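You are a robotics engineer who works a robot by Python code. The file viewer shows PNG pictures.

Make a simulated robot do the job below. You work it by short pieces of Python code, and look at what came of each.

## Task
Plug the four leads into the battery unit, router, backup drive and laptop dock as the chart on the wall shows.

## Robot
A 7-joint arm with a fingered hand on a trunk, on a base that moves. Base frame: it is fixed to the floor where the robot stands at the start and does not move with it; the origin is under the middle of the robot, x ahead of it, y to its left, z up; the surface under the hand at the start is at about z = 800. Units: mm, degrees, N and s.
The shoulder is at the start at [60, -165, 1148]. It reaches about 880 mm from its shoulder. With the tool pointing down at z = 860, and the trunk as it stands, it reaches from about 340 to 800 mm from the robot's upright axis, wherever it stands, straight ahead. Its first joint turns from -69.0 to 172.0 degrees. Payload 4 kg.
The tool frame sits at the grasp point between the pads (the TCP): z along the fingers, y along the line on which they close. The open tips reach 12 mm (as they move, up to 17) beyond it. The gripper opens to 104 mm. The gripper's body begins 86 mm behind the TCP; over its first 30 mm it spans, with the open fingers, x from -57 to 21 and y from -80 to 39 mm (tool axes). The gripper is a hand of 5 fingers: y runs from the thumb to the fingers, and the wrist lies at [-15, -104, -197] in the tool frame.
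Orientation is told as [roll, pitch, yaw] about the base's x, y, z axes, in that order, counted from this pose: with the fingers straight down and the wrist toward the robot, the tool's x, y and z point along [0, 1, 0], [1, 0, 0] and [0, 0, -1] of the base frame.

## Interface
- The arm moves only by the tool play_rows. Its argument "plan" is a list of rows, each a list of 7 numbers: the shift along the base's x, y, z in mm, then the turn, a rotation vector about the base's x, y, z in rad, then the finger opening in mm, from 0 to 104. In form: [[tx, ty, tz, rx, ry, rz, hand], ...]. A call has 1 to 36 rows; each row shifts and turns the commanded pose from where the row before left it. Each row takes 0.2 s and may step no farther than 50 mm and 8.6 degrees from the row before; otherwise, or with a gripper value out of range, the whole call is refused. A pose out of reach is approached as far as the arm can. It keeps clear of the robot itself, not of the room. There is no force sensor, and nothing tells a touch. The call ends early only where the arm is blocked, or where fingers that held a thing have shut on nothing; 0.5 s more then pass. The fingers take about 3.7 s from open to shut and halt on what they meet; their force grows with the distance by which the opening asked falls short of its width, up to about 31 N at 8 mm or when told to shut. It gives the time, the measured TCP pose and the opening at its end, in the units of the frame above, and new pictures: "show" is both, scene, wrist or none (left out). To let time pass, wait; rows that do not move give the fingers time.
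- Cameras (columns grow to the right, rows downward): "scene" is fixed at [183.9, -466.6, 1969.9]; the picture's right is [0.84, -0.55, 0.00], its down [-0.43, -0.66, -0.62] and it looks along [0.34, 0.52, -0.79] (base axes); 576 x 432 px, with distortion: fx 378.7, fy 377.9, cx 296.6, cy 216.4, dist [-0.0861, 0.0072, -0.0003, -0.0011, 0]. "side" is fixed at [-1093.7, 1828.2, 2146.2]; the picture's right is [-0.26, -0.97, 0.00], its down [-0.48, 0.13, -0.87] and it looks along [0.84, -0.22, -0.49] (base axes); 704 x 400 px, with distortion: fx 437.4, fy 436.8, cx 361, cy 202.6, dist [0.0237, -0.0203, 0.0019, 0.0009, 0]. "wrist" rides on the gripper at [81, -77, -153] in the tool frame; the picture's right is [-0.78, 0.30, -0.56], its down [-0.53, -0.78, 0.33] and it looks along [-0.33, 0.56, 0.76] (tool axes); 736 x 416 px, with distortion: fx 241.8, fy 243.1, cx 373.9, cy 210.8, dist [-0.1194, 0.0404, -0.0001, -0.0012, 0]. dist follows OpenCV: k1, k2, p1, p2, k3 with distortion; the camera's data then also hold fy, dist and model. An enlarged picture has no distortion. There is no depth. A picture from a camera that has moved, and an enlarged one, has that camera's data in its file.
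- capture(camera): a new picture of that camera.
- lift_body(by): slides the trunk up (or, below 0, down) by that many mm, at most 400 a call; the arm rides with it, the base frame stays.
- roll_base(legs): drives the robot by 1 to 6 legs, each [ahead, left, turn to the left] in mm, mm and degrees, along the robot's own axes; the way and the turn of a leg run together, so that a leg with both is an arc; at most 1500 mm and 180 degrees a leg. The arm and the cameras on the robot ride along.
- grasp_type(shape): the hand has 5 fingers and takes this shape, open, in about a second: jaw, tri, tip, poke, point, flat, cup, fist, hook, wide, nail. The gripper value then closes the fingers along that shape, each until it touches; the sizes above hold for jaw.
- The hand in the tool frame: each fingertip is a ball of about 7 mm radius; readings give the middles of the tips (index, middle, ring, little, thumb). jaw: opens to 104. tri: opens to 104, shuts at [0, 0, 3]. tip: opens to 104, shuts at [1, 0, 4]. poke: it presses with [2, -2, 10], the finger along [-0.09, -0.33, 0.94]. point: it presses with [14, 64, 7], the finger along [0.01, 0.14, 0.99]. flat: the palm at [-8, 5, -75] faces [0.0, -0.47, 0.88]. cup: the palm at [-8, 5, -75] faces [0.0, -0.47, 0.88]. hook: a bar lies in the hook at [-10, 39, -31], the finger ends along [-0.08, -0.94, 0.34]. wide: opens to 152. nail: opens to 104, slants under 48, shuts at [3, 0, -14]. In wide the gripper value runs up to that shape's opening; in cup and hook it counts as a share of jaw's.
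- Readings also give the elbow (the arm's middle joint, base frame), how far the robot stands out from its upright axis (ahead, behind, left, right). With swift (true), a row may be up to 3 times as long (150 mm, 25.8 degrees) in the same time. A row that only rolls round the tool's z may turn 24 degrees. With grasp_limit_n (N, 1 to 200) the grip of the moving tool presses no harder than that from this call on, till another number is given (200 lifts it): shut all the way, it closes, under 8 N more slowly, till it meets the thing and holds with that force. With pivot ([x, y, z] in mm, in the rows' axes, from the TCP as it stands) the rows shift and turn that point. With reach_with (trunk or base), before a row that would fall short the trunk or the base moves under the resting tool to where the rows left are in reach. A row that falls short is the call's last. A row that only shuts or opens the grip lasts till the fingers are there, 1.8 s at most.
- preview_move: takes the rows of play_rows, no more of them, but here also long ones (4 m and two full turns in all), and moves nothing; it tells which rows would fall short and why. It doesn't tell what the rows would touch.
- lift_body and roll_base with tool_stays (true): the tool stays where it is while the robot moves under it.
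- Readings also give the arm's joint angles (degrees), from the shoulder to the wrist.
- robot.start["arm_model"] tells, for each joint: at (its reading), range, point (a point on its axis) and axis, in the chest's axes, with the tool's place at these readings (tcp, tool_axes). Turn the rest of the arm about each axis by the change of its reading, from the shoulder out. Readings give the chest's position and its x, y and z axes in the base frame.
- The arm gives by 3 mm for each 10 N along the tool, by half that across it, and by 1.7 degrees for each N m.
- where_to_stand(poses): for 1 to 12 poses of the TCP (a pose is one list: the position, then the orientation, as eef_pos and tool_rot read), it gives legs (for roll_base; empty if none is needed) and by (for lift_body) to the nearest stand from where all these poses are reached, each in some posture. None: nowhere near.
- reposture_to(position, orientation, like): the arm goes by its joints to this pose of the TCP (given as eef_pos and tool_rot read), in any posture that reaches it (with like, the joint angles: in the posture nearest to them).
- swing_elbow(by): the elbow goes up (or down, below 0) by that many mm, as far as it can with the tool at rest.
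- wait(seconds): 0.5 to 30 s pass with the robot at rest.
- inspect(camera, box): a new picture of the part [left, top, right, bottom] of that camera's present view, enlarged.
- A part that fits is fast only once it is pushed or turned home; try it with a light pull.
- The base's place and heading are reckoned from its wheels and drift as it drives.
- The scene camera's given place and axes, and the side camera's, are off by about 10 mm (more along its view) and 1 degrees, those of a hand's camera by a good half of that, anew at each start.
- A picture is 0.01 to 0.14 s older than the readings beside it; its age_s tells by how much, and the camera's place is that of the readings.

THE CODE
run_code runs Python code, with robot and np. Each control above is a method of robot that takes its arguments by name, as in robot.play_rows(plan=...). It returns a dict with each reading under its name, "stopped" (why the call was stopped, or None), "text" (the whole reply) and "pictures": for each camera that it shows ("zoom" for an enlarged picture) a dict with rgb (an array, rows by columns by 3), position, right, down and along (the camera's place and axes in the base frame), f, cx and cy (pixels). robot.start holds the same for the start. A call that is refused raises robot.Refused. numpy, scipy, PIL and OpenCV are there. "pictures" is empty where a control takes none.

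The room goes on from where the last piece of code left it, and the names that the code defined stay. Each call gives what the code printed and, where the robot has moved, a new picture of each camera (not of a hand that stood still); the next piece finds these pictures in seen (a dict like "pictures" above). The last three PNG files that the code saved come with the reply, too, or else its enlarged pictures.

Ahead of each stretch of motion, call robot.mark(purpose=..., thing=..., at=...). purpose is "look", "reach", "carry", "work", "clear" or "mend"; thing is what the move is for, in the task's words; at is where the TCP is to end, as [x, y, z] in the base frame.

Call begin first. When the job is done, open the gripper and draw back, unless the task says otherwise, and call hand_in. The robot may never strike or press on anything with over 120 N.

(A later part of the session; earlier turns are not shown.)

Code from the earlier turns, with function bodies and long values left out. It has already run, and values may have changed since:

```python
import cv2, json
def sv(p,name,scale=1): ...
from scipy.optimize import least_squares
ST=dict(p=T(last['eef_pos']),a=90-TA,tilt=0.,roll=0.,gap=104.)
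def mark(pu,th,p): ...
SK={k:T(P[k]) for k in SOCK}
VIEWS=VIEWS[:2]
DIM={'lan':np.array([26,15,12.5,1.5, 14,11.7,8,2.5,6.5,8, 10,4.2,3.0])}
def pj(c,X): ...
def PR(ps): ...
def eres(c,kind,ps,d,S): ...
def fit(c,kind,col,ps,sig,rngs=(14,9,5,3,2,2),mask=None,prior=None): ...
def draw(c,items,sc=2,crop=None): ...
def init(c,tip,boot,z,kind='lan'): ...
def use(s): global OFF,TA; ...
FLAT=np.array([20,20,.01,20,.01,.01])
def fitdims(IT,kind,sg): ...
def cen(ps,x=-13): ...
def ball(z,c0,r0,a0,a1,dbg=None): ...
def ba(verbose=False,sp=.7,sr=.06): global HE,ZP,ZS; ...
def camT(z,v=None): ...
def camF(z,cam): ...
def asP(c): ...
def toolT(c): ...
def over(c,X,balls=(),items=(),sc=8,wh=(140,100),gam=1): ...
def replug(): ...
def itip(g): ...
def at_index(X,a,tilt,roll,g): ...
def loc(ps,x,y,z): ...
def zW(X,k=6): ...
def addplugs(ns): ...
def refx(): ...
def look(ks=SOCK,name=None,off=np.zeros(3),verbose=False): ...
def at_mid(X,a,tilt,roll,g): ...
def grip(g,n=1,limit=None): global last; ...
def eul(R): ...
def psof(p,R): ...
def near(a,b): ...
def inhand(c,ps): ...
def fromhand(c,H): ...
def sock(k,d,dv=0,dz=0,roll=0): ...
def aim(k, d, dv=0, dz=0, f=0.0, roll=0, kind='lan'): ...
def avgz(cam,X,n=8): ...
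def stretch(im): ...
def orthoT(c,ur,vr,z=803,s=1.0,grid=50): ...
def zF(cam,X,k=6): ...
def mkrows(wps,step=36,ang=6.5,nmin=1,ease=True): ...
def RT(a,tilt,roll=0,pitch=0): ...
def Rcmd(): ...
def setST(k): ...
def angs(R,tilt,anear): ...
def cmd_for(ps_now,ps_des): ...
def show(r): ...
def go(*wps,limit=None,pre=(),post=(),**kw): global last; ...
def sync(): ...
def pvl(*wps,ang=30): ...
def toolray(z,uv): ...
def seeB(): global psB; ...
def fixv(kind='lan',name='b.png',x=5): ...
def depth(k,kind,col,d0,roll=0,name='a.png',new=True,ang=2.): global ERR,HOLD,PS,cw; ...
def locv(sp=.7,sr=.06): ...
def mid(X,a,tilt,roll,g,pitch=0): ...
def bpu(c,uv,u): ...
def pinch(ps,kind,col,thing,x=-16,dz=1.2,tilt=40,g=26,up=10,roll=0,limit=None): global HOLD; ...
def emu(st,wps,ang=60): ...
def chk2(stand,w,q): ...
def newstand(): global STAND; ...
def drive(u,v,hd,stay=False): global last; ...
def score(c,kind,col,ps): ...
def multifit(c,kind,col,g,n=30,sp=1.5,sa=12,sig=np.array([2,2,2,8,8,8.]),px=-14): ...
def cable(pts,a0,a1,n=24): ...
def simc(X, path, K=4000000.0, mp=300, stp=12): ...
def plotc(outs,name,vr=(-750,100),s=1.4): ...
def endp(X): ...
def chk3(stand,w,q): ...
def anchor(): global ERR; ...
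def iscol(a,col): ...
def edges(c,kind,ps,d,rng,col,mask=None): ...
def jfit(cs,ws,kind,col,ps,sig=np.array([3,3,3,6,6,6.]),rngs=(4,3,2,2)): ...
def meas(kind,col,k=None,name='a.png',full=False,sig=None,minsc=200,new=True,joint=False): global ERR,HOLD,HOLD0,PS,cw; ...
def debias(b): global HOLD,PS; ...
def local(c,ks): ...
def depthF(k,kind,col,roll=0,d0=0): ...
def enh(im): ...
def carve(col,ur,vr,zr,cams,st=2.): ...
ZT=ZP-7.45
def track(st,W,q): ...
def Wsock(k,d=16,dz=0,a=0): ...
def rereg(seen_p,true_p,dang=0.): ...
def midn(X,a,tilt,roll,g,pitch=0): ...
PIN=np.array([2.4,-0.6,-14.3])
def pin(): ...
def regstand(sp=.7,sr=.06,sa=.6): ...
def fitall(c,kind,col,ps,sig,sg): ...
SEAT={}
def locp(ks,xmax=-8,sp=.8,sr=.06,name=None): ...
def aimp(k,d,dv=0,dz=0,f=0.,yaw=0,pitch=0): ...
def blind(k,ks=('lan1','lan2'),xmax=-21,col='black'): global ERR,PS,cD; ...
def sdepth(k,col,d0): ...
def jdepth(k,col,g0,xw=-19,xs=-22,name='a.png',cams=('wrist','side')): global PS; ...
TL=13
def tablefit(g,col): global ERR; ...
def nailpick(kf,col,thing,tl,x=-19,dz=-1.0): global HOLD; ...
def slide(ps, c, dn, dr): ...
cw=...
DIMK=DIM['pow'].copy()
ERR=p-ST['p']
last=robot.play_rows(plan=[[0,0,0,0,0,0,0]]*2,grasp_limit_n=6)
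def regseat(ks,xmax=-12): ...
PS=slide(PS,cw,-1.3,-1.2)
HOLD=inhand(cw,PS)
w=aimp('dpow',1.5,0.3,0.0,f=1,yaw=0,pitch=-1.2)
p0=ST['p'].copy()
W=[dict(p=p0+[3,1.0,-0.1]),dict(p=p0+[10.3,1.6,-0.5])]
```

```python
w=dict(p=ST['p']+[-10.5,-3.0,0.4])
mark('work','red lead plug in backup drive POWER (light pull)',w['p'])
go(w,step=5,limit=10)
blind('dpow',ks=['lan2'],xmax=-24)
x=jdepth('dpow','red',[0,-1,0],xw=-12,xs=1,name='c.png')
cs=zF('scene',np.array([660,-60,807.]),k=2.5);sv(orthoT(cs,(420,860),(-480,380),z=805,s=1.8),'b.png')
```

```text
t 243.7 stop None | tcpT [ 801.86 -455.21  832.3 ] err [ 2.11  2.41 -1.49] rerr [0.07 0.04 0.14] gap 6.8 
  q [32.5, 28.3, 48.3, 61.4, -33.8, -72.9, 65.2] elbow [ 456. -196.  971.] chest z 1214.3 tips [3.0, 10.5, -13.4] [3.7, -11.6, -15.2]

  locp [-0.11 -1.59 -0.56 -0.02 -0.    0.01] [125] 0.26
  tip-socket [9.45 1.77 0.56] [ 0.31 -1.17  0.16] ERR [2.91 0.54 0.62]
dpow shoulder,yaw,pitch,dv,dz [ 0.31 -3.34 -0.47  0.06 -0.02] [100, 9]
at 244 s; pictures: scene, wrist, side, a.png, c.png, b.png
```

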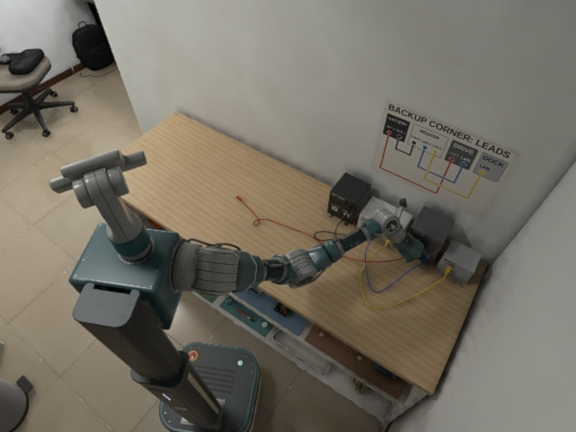

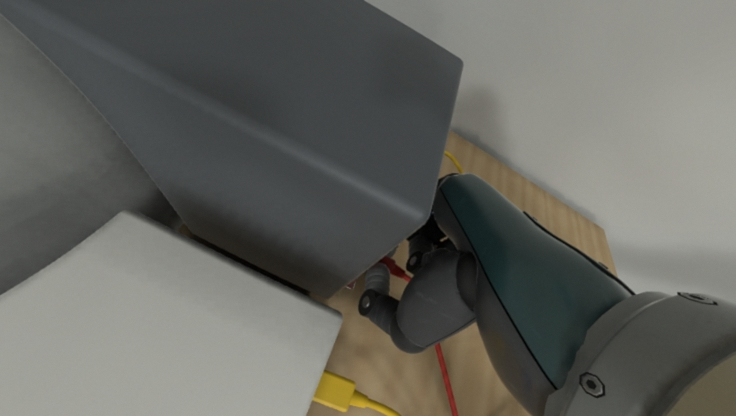

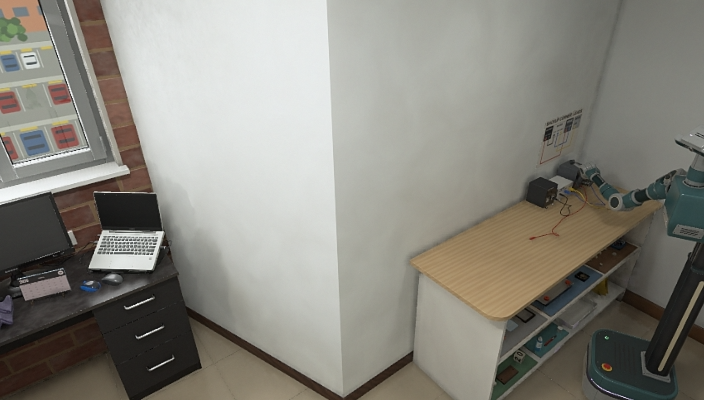

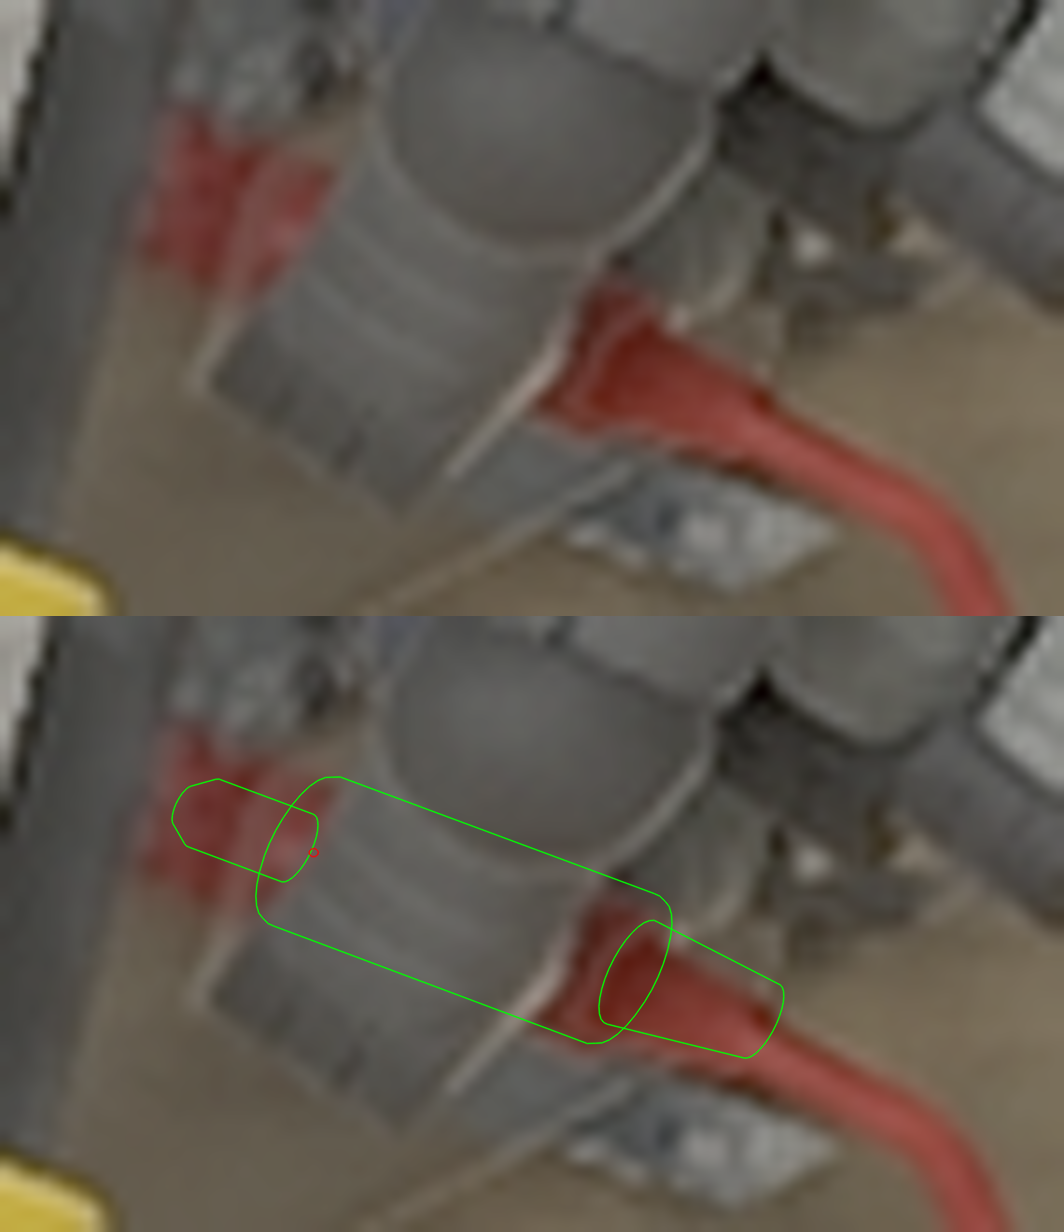

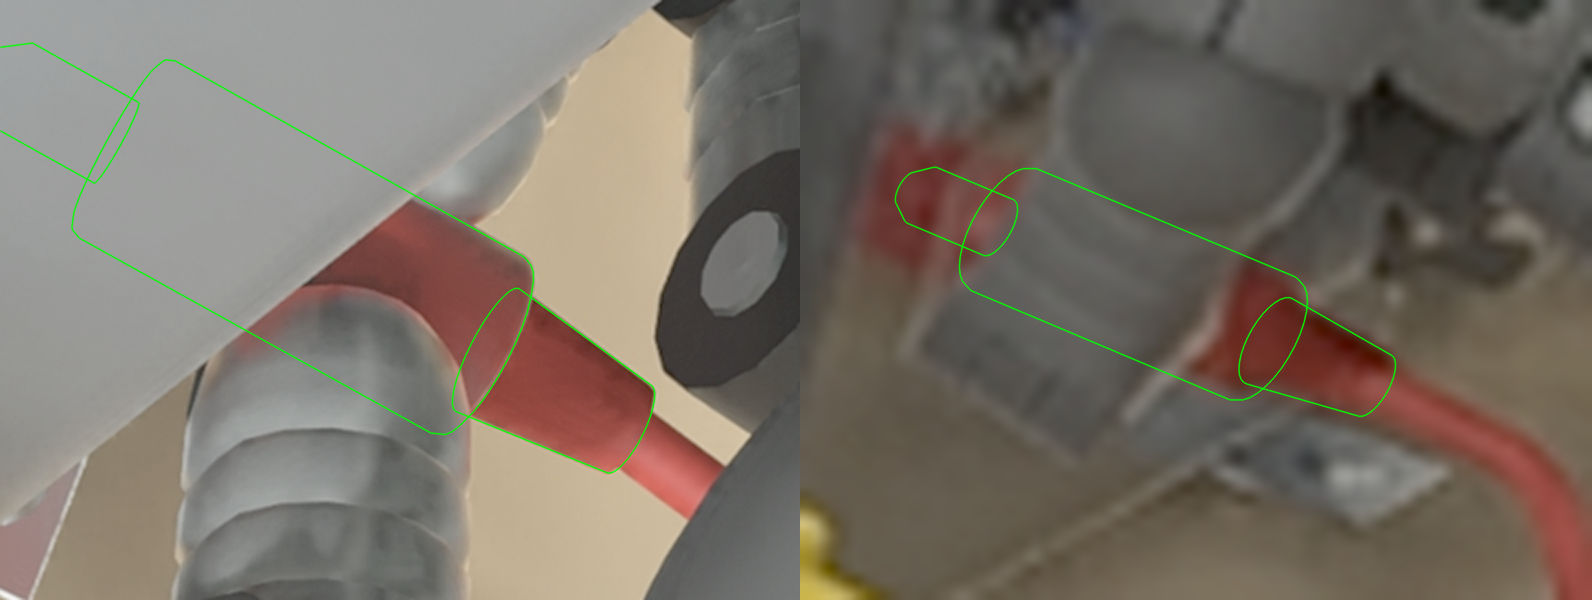

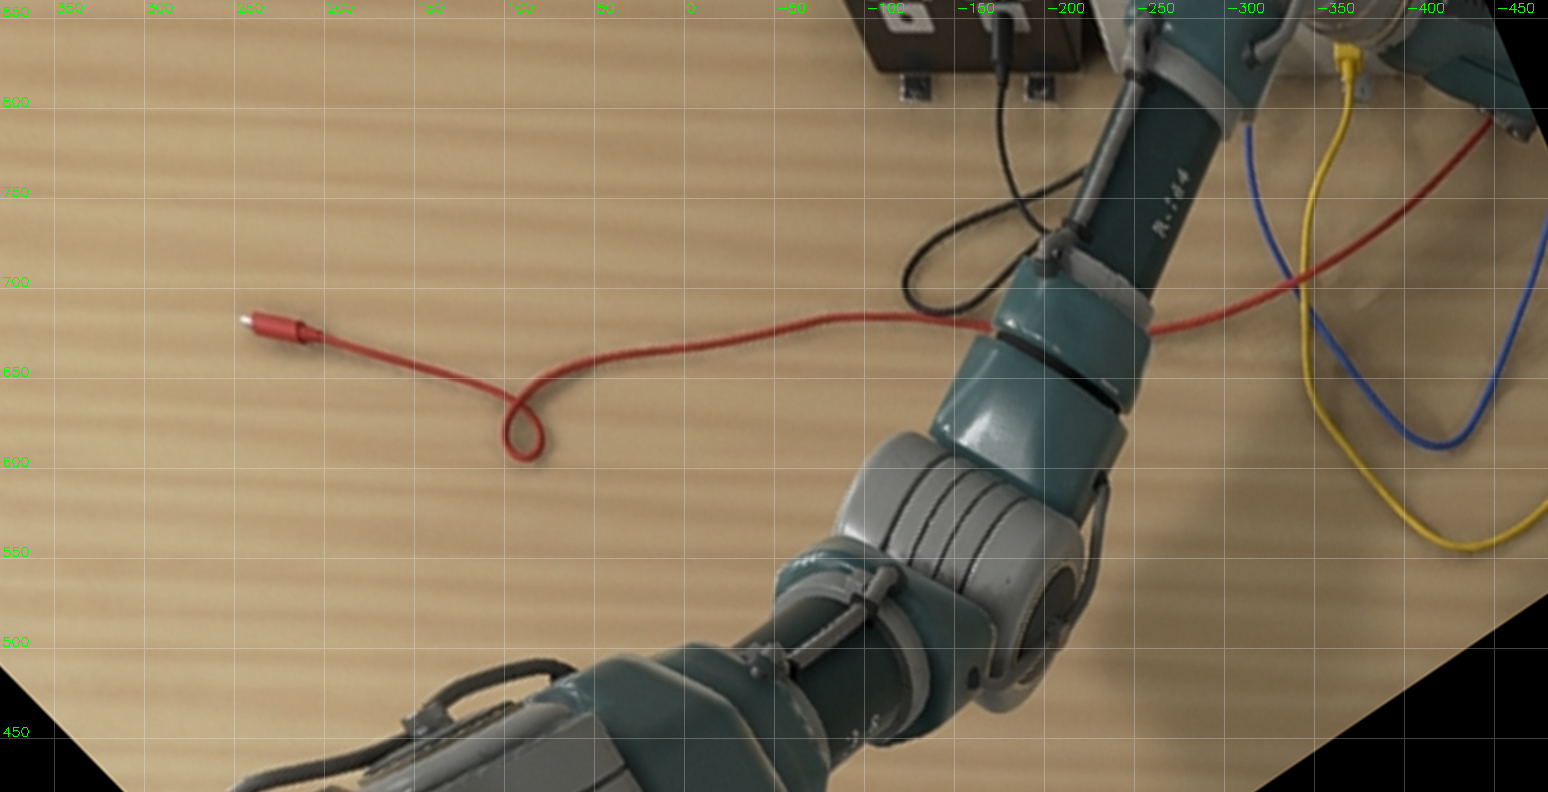

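```python
cs=avgz('scene',np.array([676,225,807.]),3)
r2,*inf=fit(cs,'pow','red',np.array([679,236,ZT+6,80,0,0.]),FLAT,rngs=(6,4,3,2,2));print(r2,inf[:2])
ERR=np.array([.8,-.5,0.]);c0=SK['dpow']+[-15.5,0,0];G=loc(r2,-19,0,0)
W=[midn(c0+[-10,0,31],0,TL,0,20),midn([745,-380,897],8,TL,0,22),midn([700,-100,897],40,TL,0,22),midn([676,170,868],75,TL,0,22),midn(G+[0,0,24],r2[3],TL,0,22)]
if pvl(*W,midn(G,r2[3],TL,0,22),midn([700,60,860],45,TL,0,0),midn(SK['out1']+[-85,0,10],0,TL,0,0),midn(SK['out1']+[-8,0,0],0,TL,0,0)):
    mark('clear','red lead plug in backup drive POWER',W[0]['p'])
    go(dict(p=ST['p']+[1.5,0.4,0],gap=20),post=[20],limit=20)
    go(W[0],step=16)
    x=jdepth('dpow','red',[0,-1,1],xs=-1,name='c.png',cams=('side',))
    assert abs(x[0])<1.2
    mark('reach','red lead, second plug',midn(G,r2[3],TL,0,22)['p'])
    go(*W[1:],step=44,ang=7.5)
    kw,kf=tablefit(r2,'red')
```

```text
[678.67 234.96 807.13  78.96  -0.     0.  ] [40, 0.25]
13 every row is in reach

t 245.3 stop None | tcpT [ 800.54 -454.48  832.8 ] err [-0.71  2.74 -0.99] rerr [0.06 0.14 0.04] gap 21.1 
  q [32.6, 28.1, 48.1, 61.2, -34.0, -73.0, 65.5] elbow [ 456. -196.  971.] chest z 1212.4 tips [1.4, 18.4, -14.1] [3.4, -18.8, -15.6]
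t 246.1 stop None | tcpT [ 791.81 -456.11  863.9 ] err [-1.75  1.82  1.12] rerr [0.2  0.   0.13] gap 21.1 
  q [33.7, 28.5, 47.8, 65.2, -34.8, -78.4, 63.3] elbow [ 458. -198.  977.] chest z 1212.4 tips [1.4, 18.4, -14.1] [3.4, -18.8, -15.6]
dpow shoulder,yaw,pitch,dv,dz [-1.32 -1.12  2.47 -0.02  0.03] [24]
Traceback (most recent call last):
  File "code158", line 10, in <module>
    assert abs(x[0])<1.2
           ^^^^^^^^^^^^^
AssertionError
at 246 s; pictures: scene, wrist, side, c.png
```

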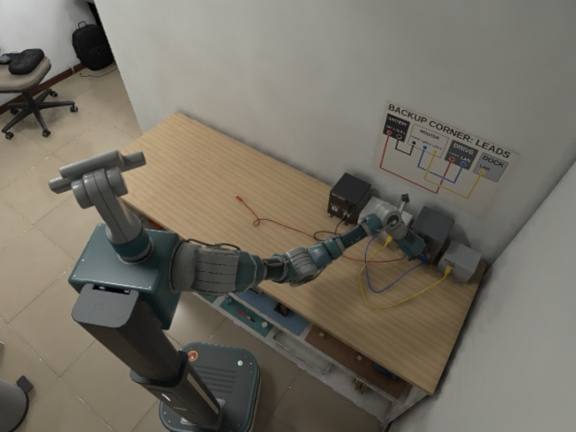

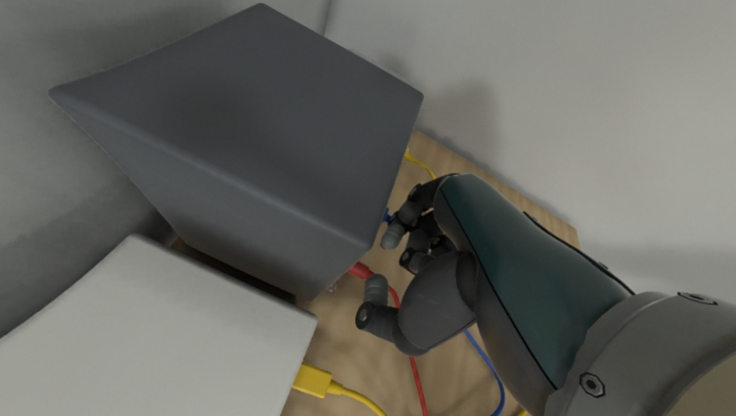

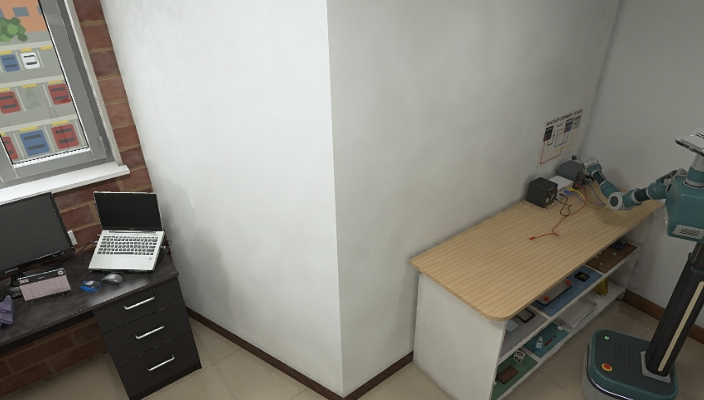

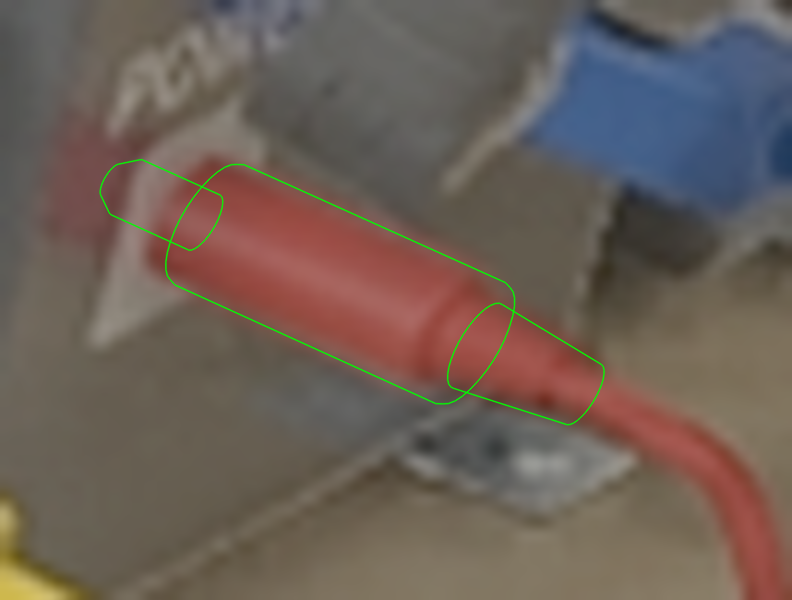

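```python
mark('reach','red lead, second plug',midn(G,r2[3],TL,0,22)['p'])
go(*W[1:],step=44,ang=7.5)
kw,kf=tablefit(r2,'red')
sv(cv2.resize(zF('side',[700,-150,815],k=3.5)['rgb'],None,fx=2,fy=2),'b.png')
X=SK['dpow']+[-15,0,0];sv(np.hstack([over(avgz('scene',X,5),X,sc=6,wh=(110,100),gam=.8),over(avgz('side',X,5),X,sc=12,wh=(66,50),gam=.7)]),'c.png')
```

```text
t 250.2 stop None | tcpT [674.65 219.21 813.1 ] err [-0.34  1.65 -3.55] rerr [-0.22 -0.06 -0.33] gap 22.6 
  q [29.4, 12.5, -36.9, 90.3, -5.3, -84.9, 76.4] elbow [412. -94. 928.] chest z 1212.1 tips [2.0, 19.0, -13.4] [2.9, -18.5, -15.4]
flat [678.57 237.31 807.13  79.22  -0.    -0.  ] free [678.49 237.37 807.35  79.22  -0.    -0.  ] [256, 0.25] ERR [-0.23  1.82 -1.44]
at 250 s; pictures: scene, wrist, side, a.png, b.png, c.png
```

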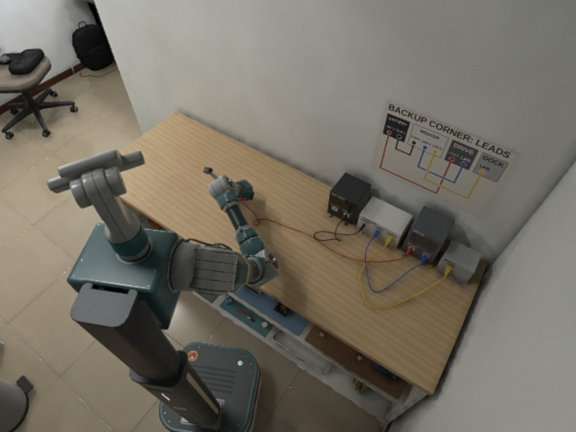

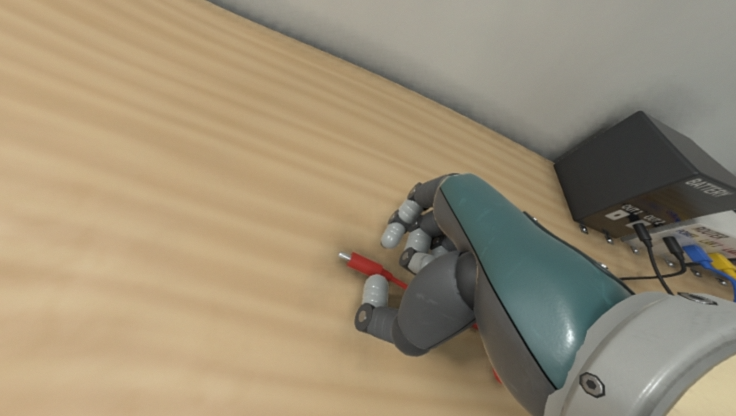

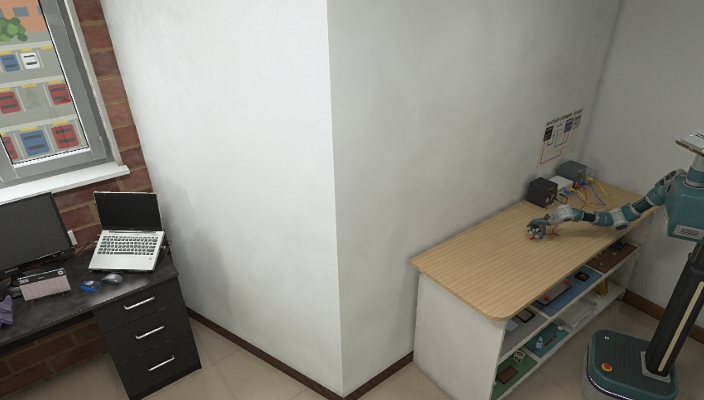

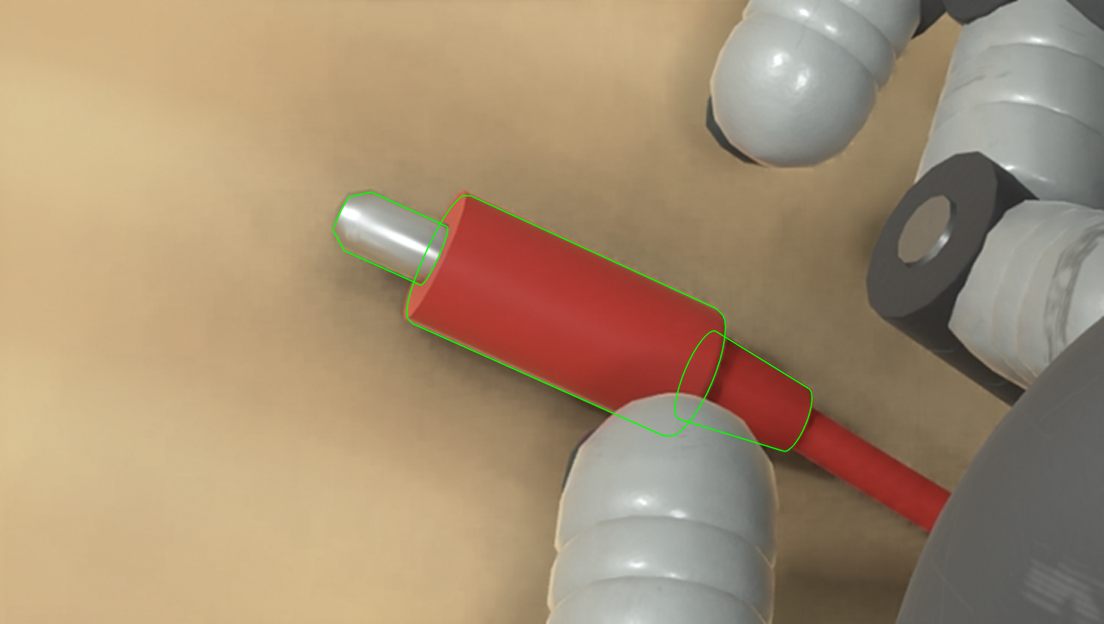

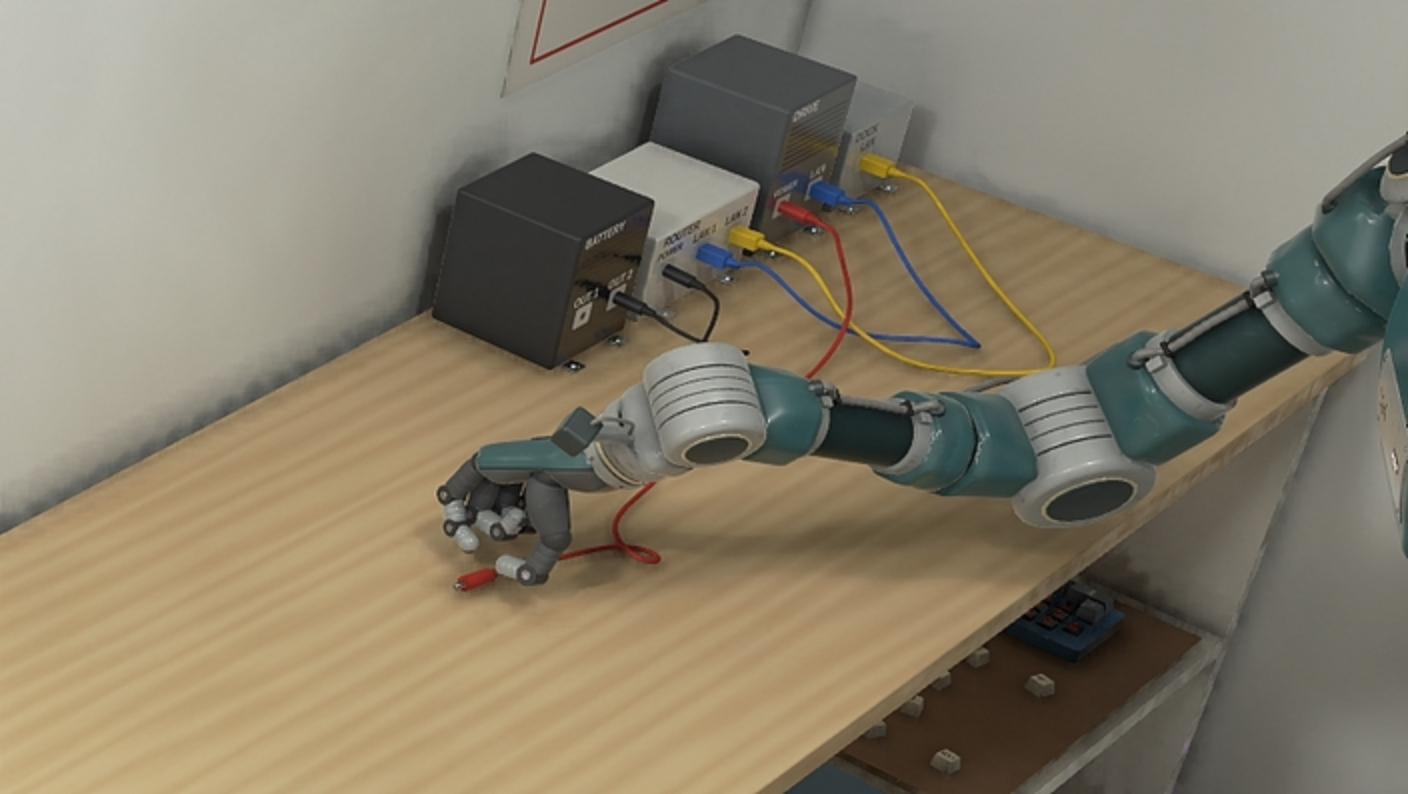

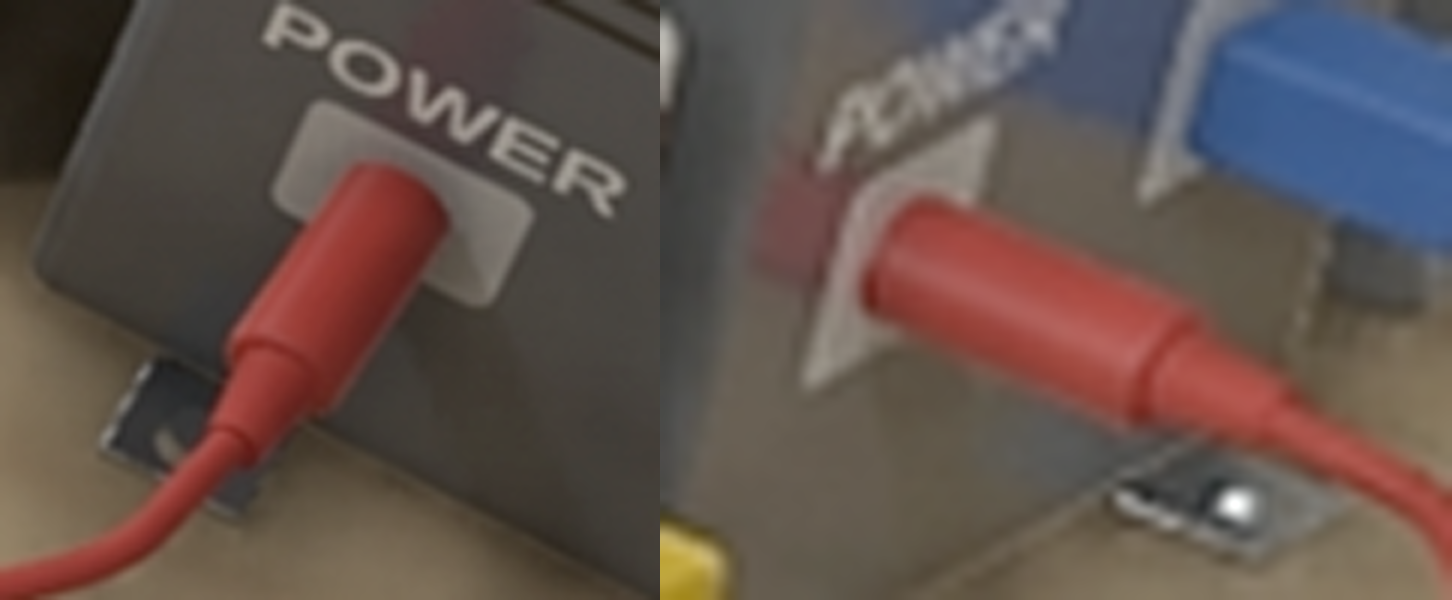

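```python
kf=(kw+kf)/2;ERR=ERR+[0,0,.5]
nailpick(kf,'red','red lead, second plug',TL)
assert last['finger_gap']>5.5 and abs(((PIN-HOLD[0])@HOLD[1])[2])<3.3
ERRp=ERR.copy()
PSs=[[680,232,829,78,0,0],[692,165,852,62,0,0],[718,25,859,30,0,0],[738,-95,857,8,0,0],[748,-136,850,1,0,0]]
W=[cmd_for(PS,np.array(p,float)) for p in PSs]
for w in W: w['p']=w['p']+ERRp-np.array([0,.5,0.])
if pvl(*W):
    mark('carry','red lead plug to battery OUT 1',W[-1]['p'])
    go(W[0],step=9,limit=9)
    go(*W[1:],step=26,ang=6.5)
    VIEWS.append(look(ks=['out1'],name='c.png'));locv();HOLD0=HOLD
    meas('pow','red','out1',minsc=100,new=False);pin();fixv('pow',x=-12)
```

```text
t 251.5 stop None | tcpT [675.05 219.13 793.5 ] err [-1.2   1.58  0.79] rerr [-0.2   0.04 -0.18] gap 21.6 
  q [28.3, 12.3, -37.2, 87.9, -5.9, -81.6, 76.8] elbow [408. -94. 928.] chest z 1212.1 tips [2.5, 17.5, -13.5] [2.9, -18.5, -15.4]
t 253.7 stop None | tcpT [675.19 219.18 793.6 ] err [-1.07  1.63  0.89] rerr [-0.2   0.04 -0.18] gap 7.0 
  q [28.3, 12.3, -37.2, 87.9, -5.9, -81.6, 76.8] elbow [408. -94. 928.] chest z 1212.1 tips [3.9, 9.7, -13.8] [2.8, -13.6, -15.0]
out1 [-1.  -0.3]; out2 -; rpow -; lan1 -
  view d [ 0.26  0.11  0.04 -0.   -0.    0.02] px 0.02
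plug [676.46 236.85 806.05  80.85  -1.56   0.03] score 254 [0.27, array([0.11, 0.05, 0.26, 0.2 , 0.47, 0.01])] 
  moved in hand [-1.26  0.19 -2.    1.71 -1.44  0.  ] ERR [-1.07  1.13  1.4 ]
  pinch in plug [-19.05  -1.01   2.02] tips [3.9, 9.7, -13.8] [2.8, -13.6, -15.0] mid z -58.5
6 every row is in reach

t 255.0 stop None | tcpT [678.08 214.05 816.2 ] err [ 0.19  0.33 -0.37] rerr [ 0.11  0.27 -0.03] gap 5.5 
  q [28.5, 12.4, -35.3, 91.0, -5.9, -84.7, 77.8] elbow [407. -96. 927.] chest z 1212.1 tips [4.2, 9.1, -12.2] [2.8, -13.6, -15.0]
t 258.6 stop None | tcpT [ 729.13 -137.69  837.  ] err [-1.08  0.76 -0.57] rerr [ 0.29  0.06 -0.23] gap 5.5 
  q [20.3, 23.4, -3.7, 92.8, -17.7, -114.8, 109.4] elbow [ 402. -183.  926.] chest z 1213.7 tips [4.4, 9.1, -12.9] [2.8, -13.6, -15.0]
out1 [-1.5 -4.3]
  view d [ 1.05 -0.16  0.37 -0.01 -0.02  0.01] px 0.03
plug [ 747.89 -136.34  849.05    4.86   -0.08    0.26] score 240 [0.26, array([0.03, 0.11, 0.27, 0.17, 0.42, 0.01])] 
  moved in hand [ 0.39  1.03 -0.83  3.9  -0.03 -0.  ] ERR [-0.52 -0.8  -0.12]
  tip-socket [-62.23   1.69   2.8 ] shoulder [-71.1    0.94   2.81]
  pinch in plug [-19.55  -0.69   2.83] tips [4.4, 9.1, -12.9] [2.8, -13.6, -15.0] mid z -57.7
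at 259 s; pictures: scene, wrist, side, c.png, a.png, b.png
```

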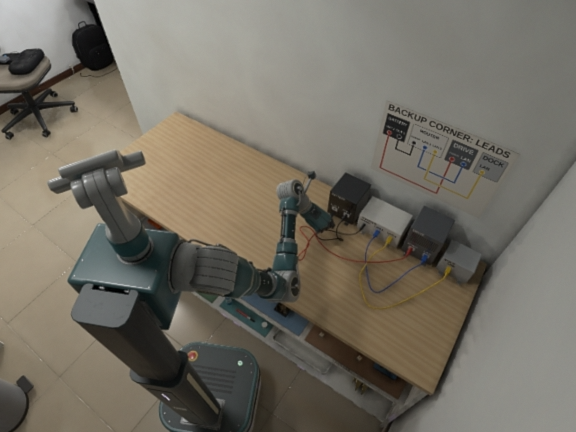

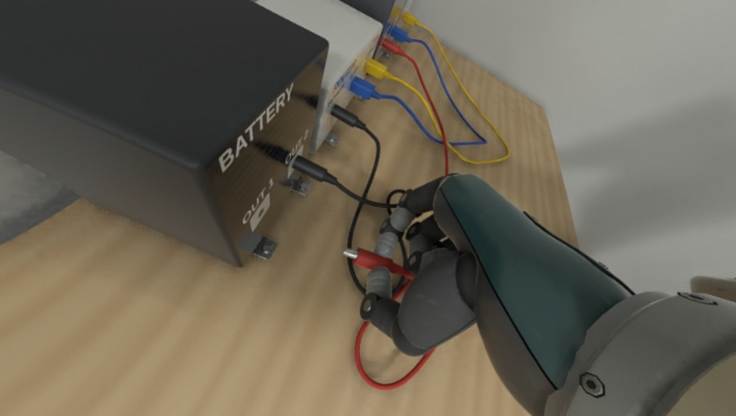

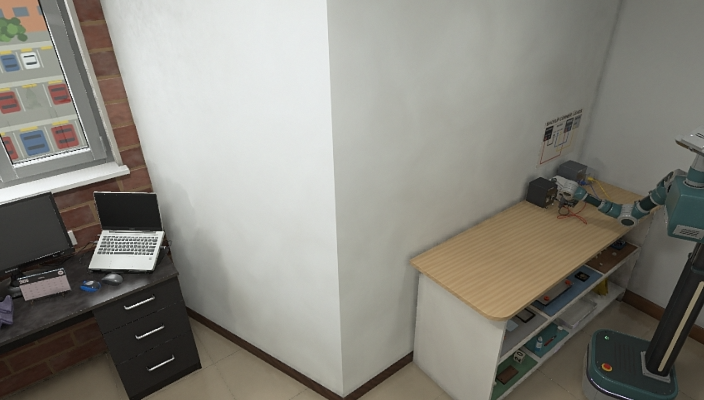

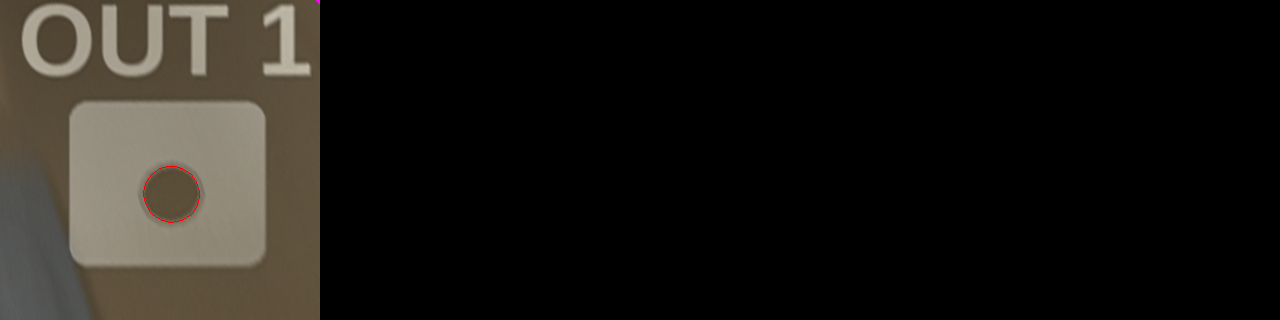

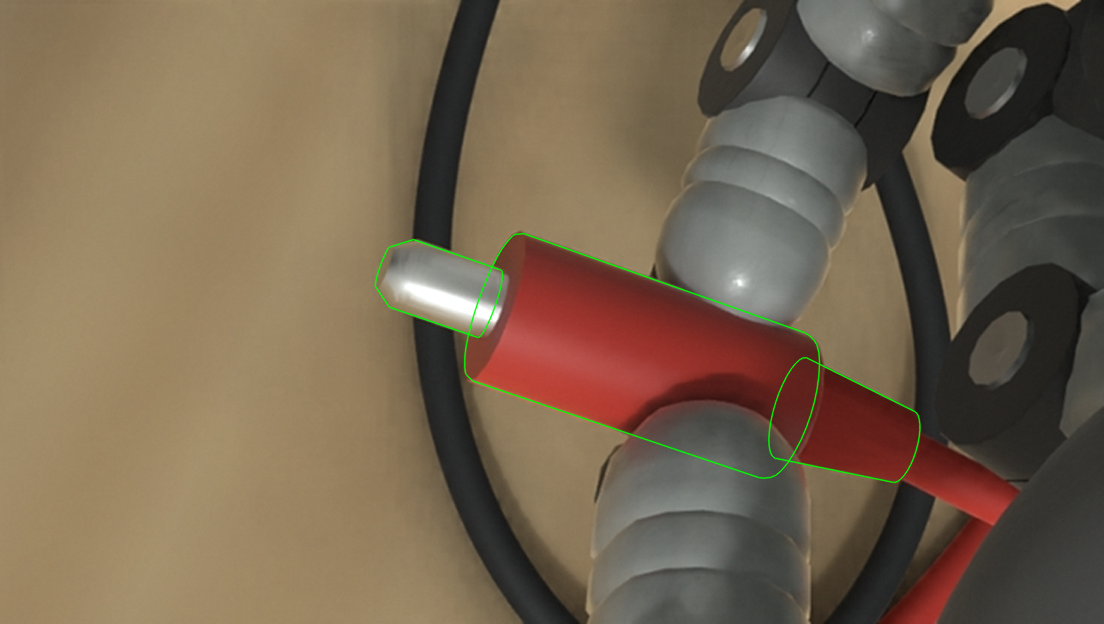

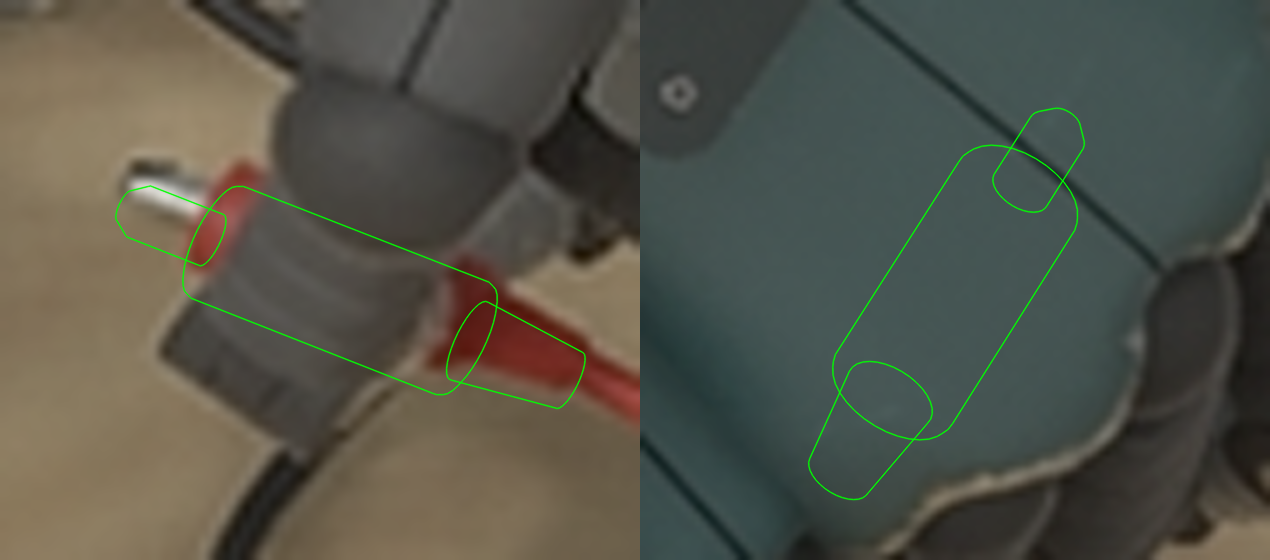

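```python
VIEWS[-1]['d']=VIEWS[-1]['d']+np.r_[-.2,.35,.7,0,0,0]
cw=camT(zW(cen(PS,-6)));PS=fromhand(cw,HOLD);p,R=toolT(cw);ERR=p-ST['p']
PS=slide(PS,cw,-2.9,-2.5);HOLD=inhand(cw,PS);print(PS);pin();fixv('pow',x=-12,name='d.png')
DIM['pok']=DIMK
for k,kind,col in [('out2','pok','black'),('rpow','pok','black'),('lan1','lan','blue'),('lan2','lan','yellow')]:
    g=SEAT[k][2] if k in SEAT else sock(k,-.2);c=camT(zW(cen(g,-14)));q,*inf=fit(c,kind,col,g,np.array([.5,.5,.05,2.5,1.5,.3]),rngs=(20,14,9,5,3,2,2));print(k,q[:3]-SK[k],q[3:],inf[:2])
    SEAT[k]=(kind,col,q)
w=aimp('out1',-4.5,0.,0.3,f=1,yaw=0.5,pitch=0.)
if pvl(w,dict(p=w['p']+[22,2,0])):
    mark('carry','red lead plug to battery OUT 1',w['p'])
    go(w,step=13)
    blind('out1',ks=['rpow','lan1','lan2'],xmax=-24)
```

```text
[ 748.23 -134.9   852.31    5.13    0.58    0.  ]
  pinch in plug [-20.19  -1.65   0.49] tips [4.4, 9.1, -12.9] [2.8, -13.6, -15.0] mid z -57.7
out2 [ 0.03 -0.04  0.03] [-4.47 -3.62 -0.12] [222, 0.25]
rpow [-0.12  0.13  0.05] [-6.71 -1.07  0.11] [178, 0.25]
lan1 [ 0.17 -0.27  0.11] [-1.66 -1.02 89.7 ] [156, 0.23]
lan2 [ 0.12 -0.66  0.1 ] [-1.03 -1.21 90.36] [142, 0.24]
2 every row is in reach

t 260.3 stop None | tcpT [ 787.02 -139.91  830.2 ] err [-0.14 -0.54 -1.79] rerr [ 0.05  0.08 -0.  ] gap 5.2 
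  q [31.2, 22.0, -4.1, 74.9, -19.3, -109.4, 111.3] elbow [ 445. -150.  951.] chest z 1213.7 tips [4.4, 9.1, -12.9] [3.1, -12.9, -14.5]

  locp [-0.75 -0.73  0.84 -0.02  0.01 -0.01] [54, 64, 53] 0.21
  tip-socket [-2.93 -1.51  0.48] [ 0.68 -0.03 -0.19] ERR [ 0.85 -2.1   0.78]
at 260 s; pictures: scene, wrist, side, d.png, a.png, b.png
```

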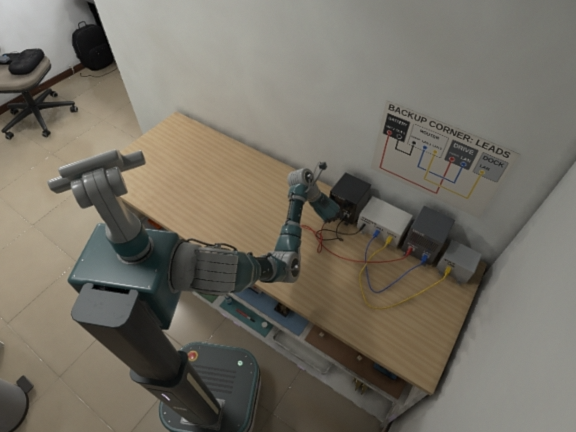

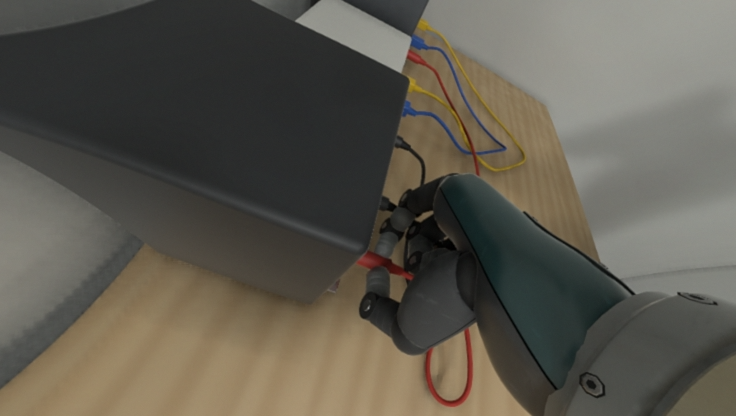

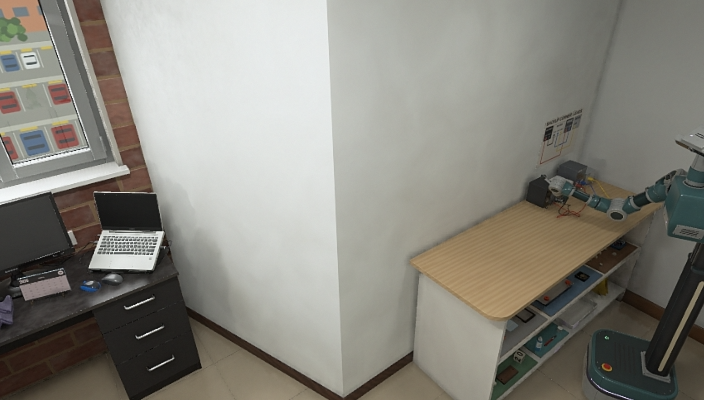

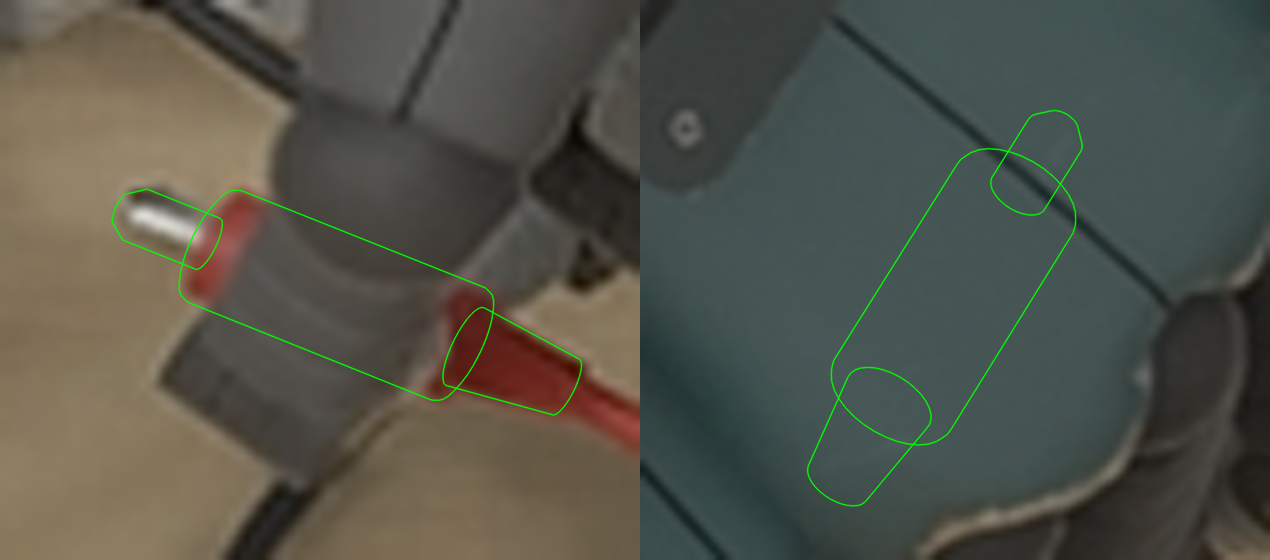

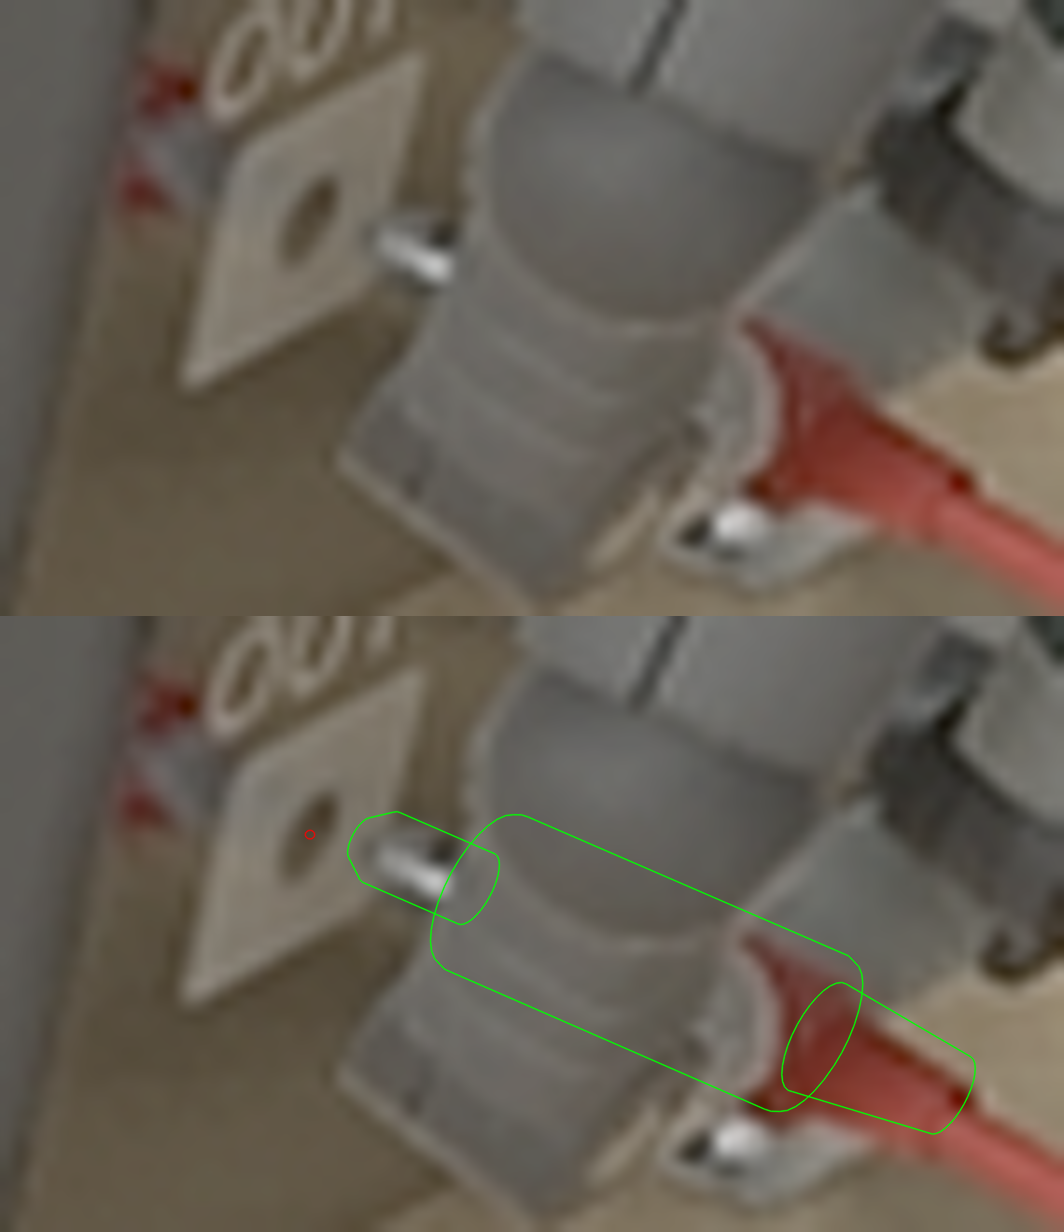

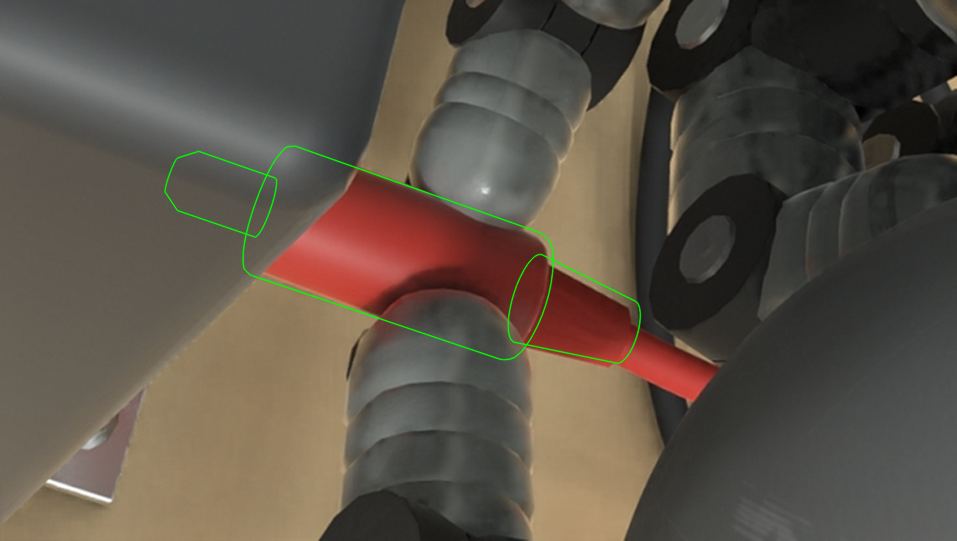

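```python
def jfree(ps,col,xw,xs=-22):
    cs=[avgz('wrist',cen(ps,-20),3),avgz('side',cen(ps,-20),8)];p0=ps.copy()
    for rw,rs in [(14,3),(9,2),(5,2),(3,2),(2,2)]:
        Ss=[]
        for c,m,rng in zip(cs,(xw,xs),(rw,rs)):
            a_,b_=pj(c,cen(ps,m)),pj(c,cen(ps,-40));e=(a_-b_)/np.linalg.norm(a_-b_);Ss.append(edges(c,'pow',ps,None,rng,col,mask=lambda y:(y-a_)@e>0))
        rob=lambda e,rng:np.sign(e)*np.sqrt(np.log1p((e/(rng/3))**2))*(rng/3)/.7
        ps=least_squares(lambda x:np.concatenate([w*rob(eres(c,'pow',x,None,S),r_) for c,S,w,r_ in zip(cs,Ss,(.2,1.),(rw,rs)) if len(S)]+[(cen(x,-19)-cen(p0,-19))/.3,(x[3:]-p0[3:])/[3,1.5,.01]]),ps).x
    sv(np.hstack([over(cs[0],cen(ps,-20),items=[('pow',ps)],sc=2,wh=(400,300),gam=.6),over(cs[1],cen(ps,-14),items=[('pow',ps)],sc=12,wh=(70,50),gam=.6)]),'a.png');return ps,cs[0]
PS2,cw=jfree(PS.copy(),'red',-7);print(PS2-PS,cen(PS2,8.9)-SK['out1'],PS2[3:])
```

```text
[ 0.24 -0.34  0.14 -1.26  1.61 -0.  ] [-2.69 -2.04  0.87] [-0.58  1.58 -0.19]
at 260 s; pictures: a.png
```

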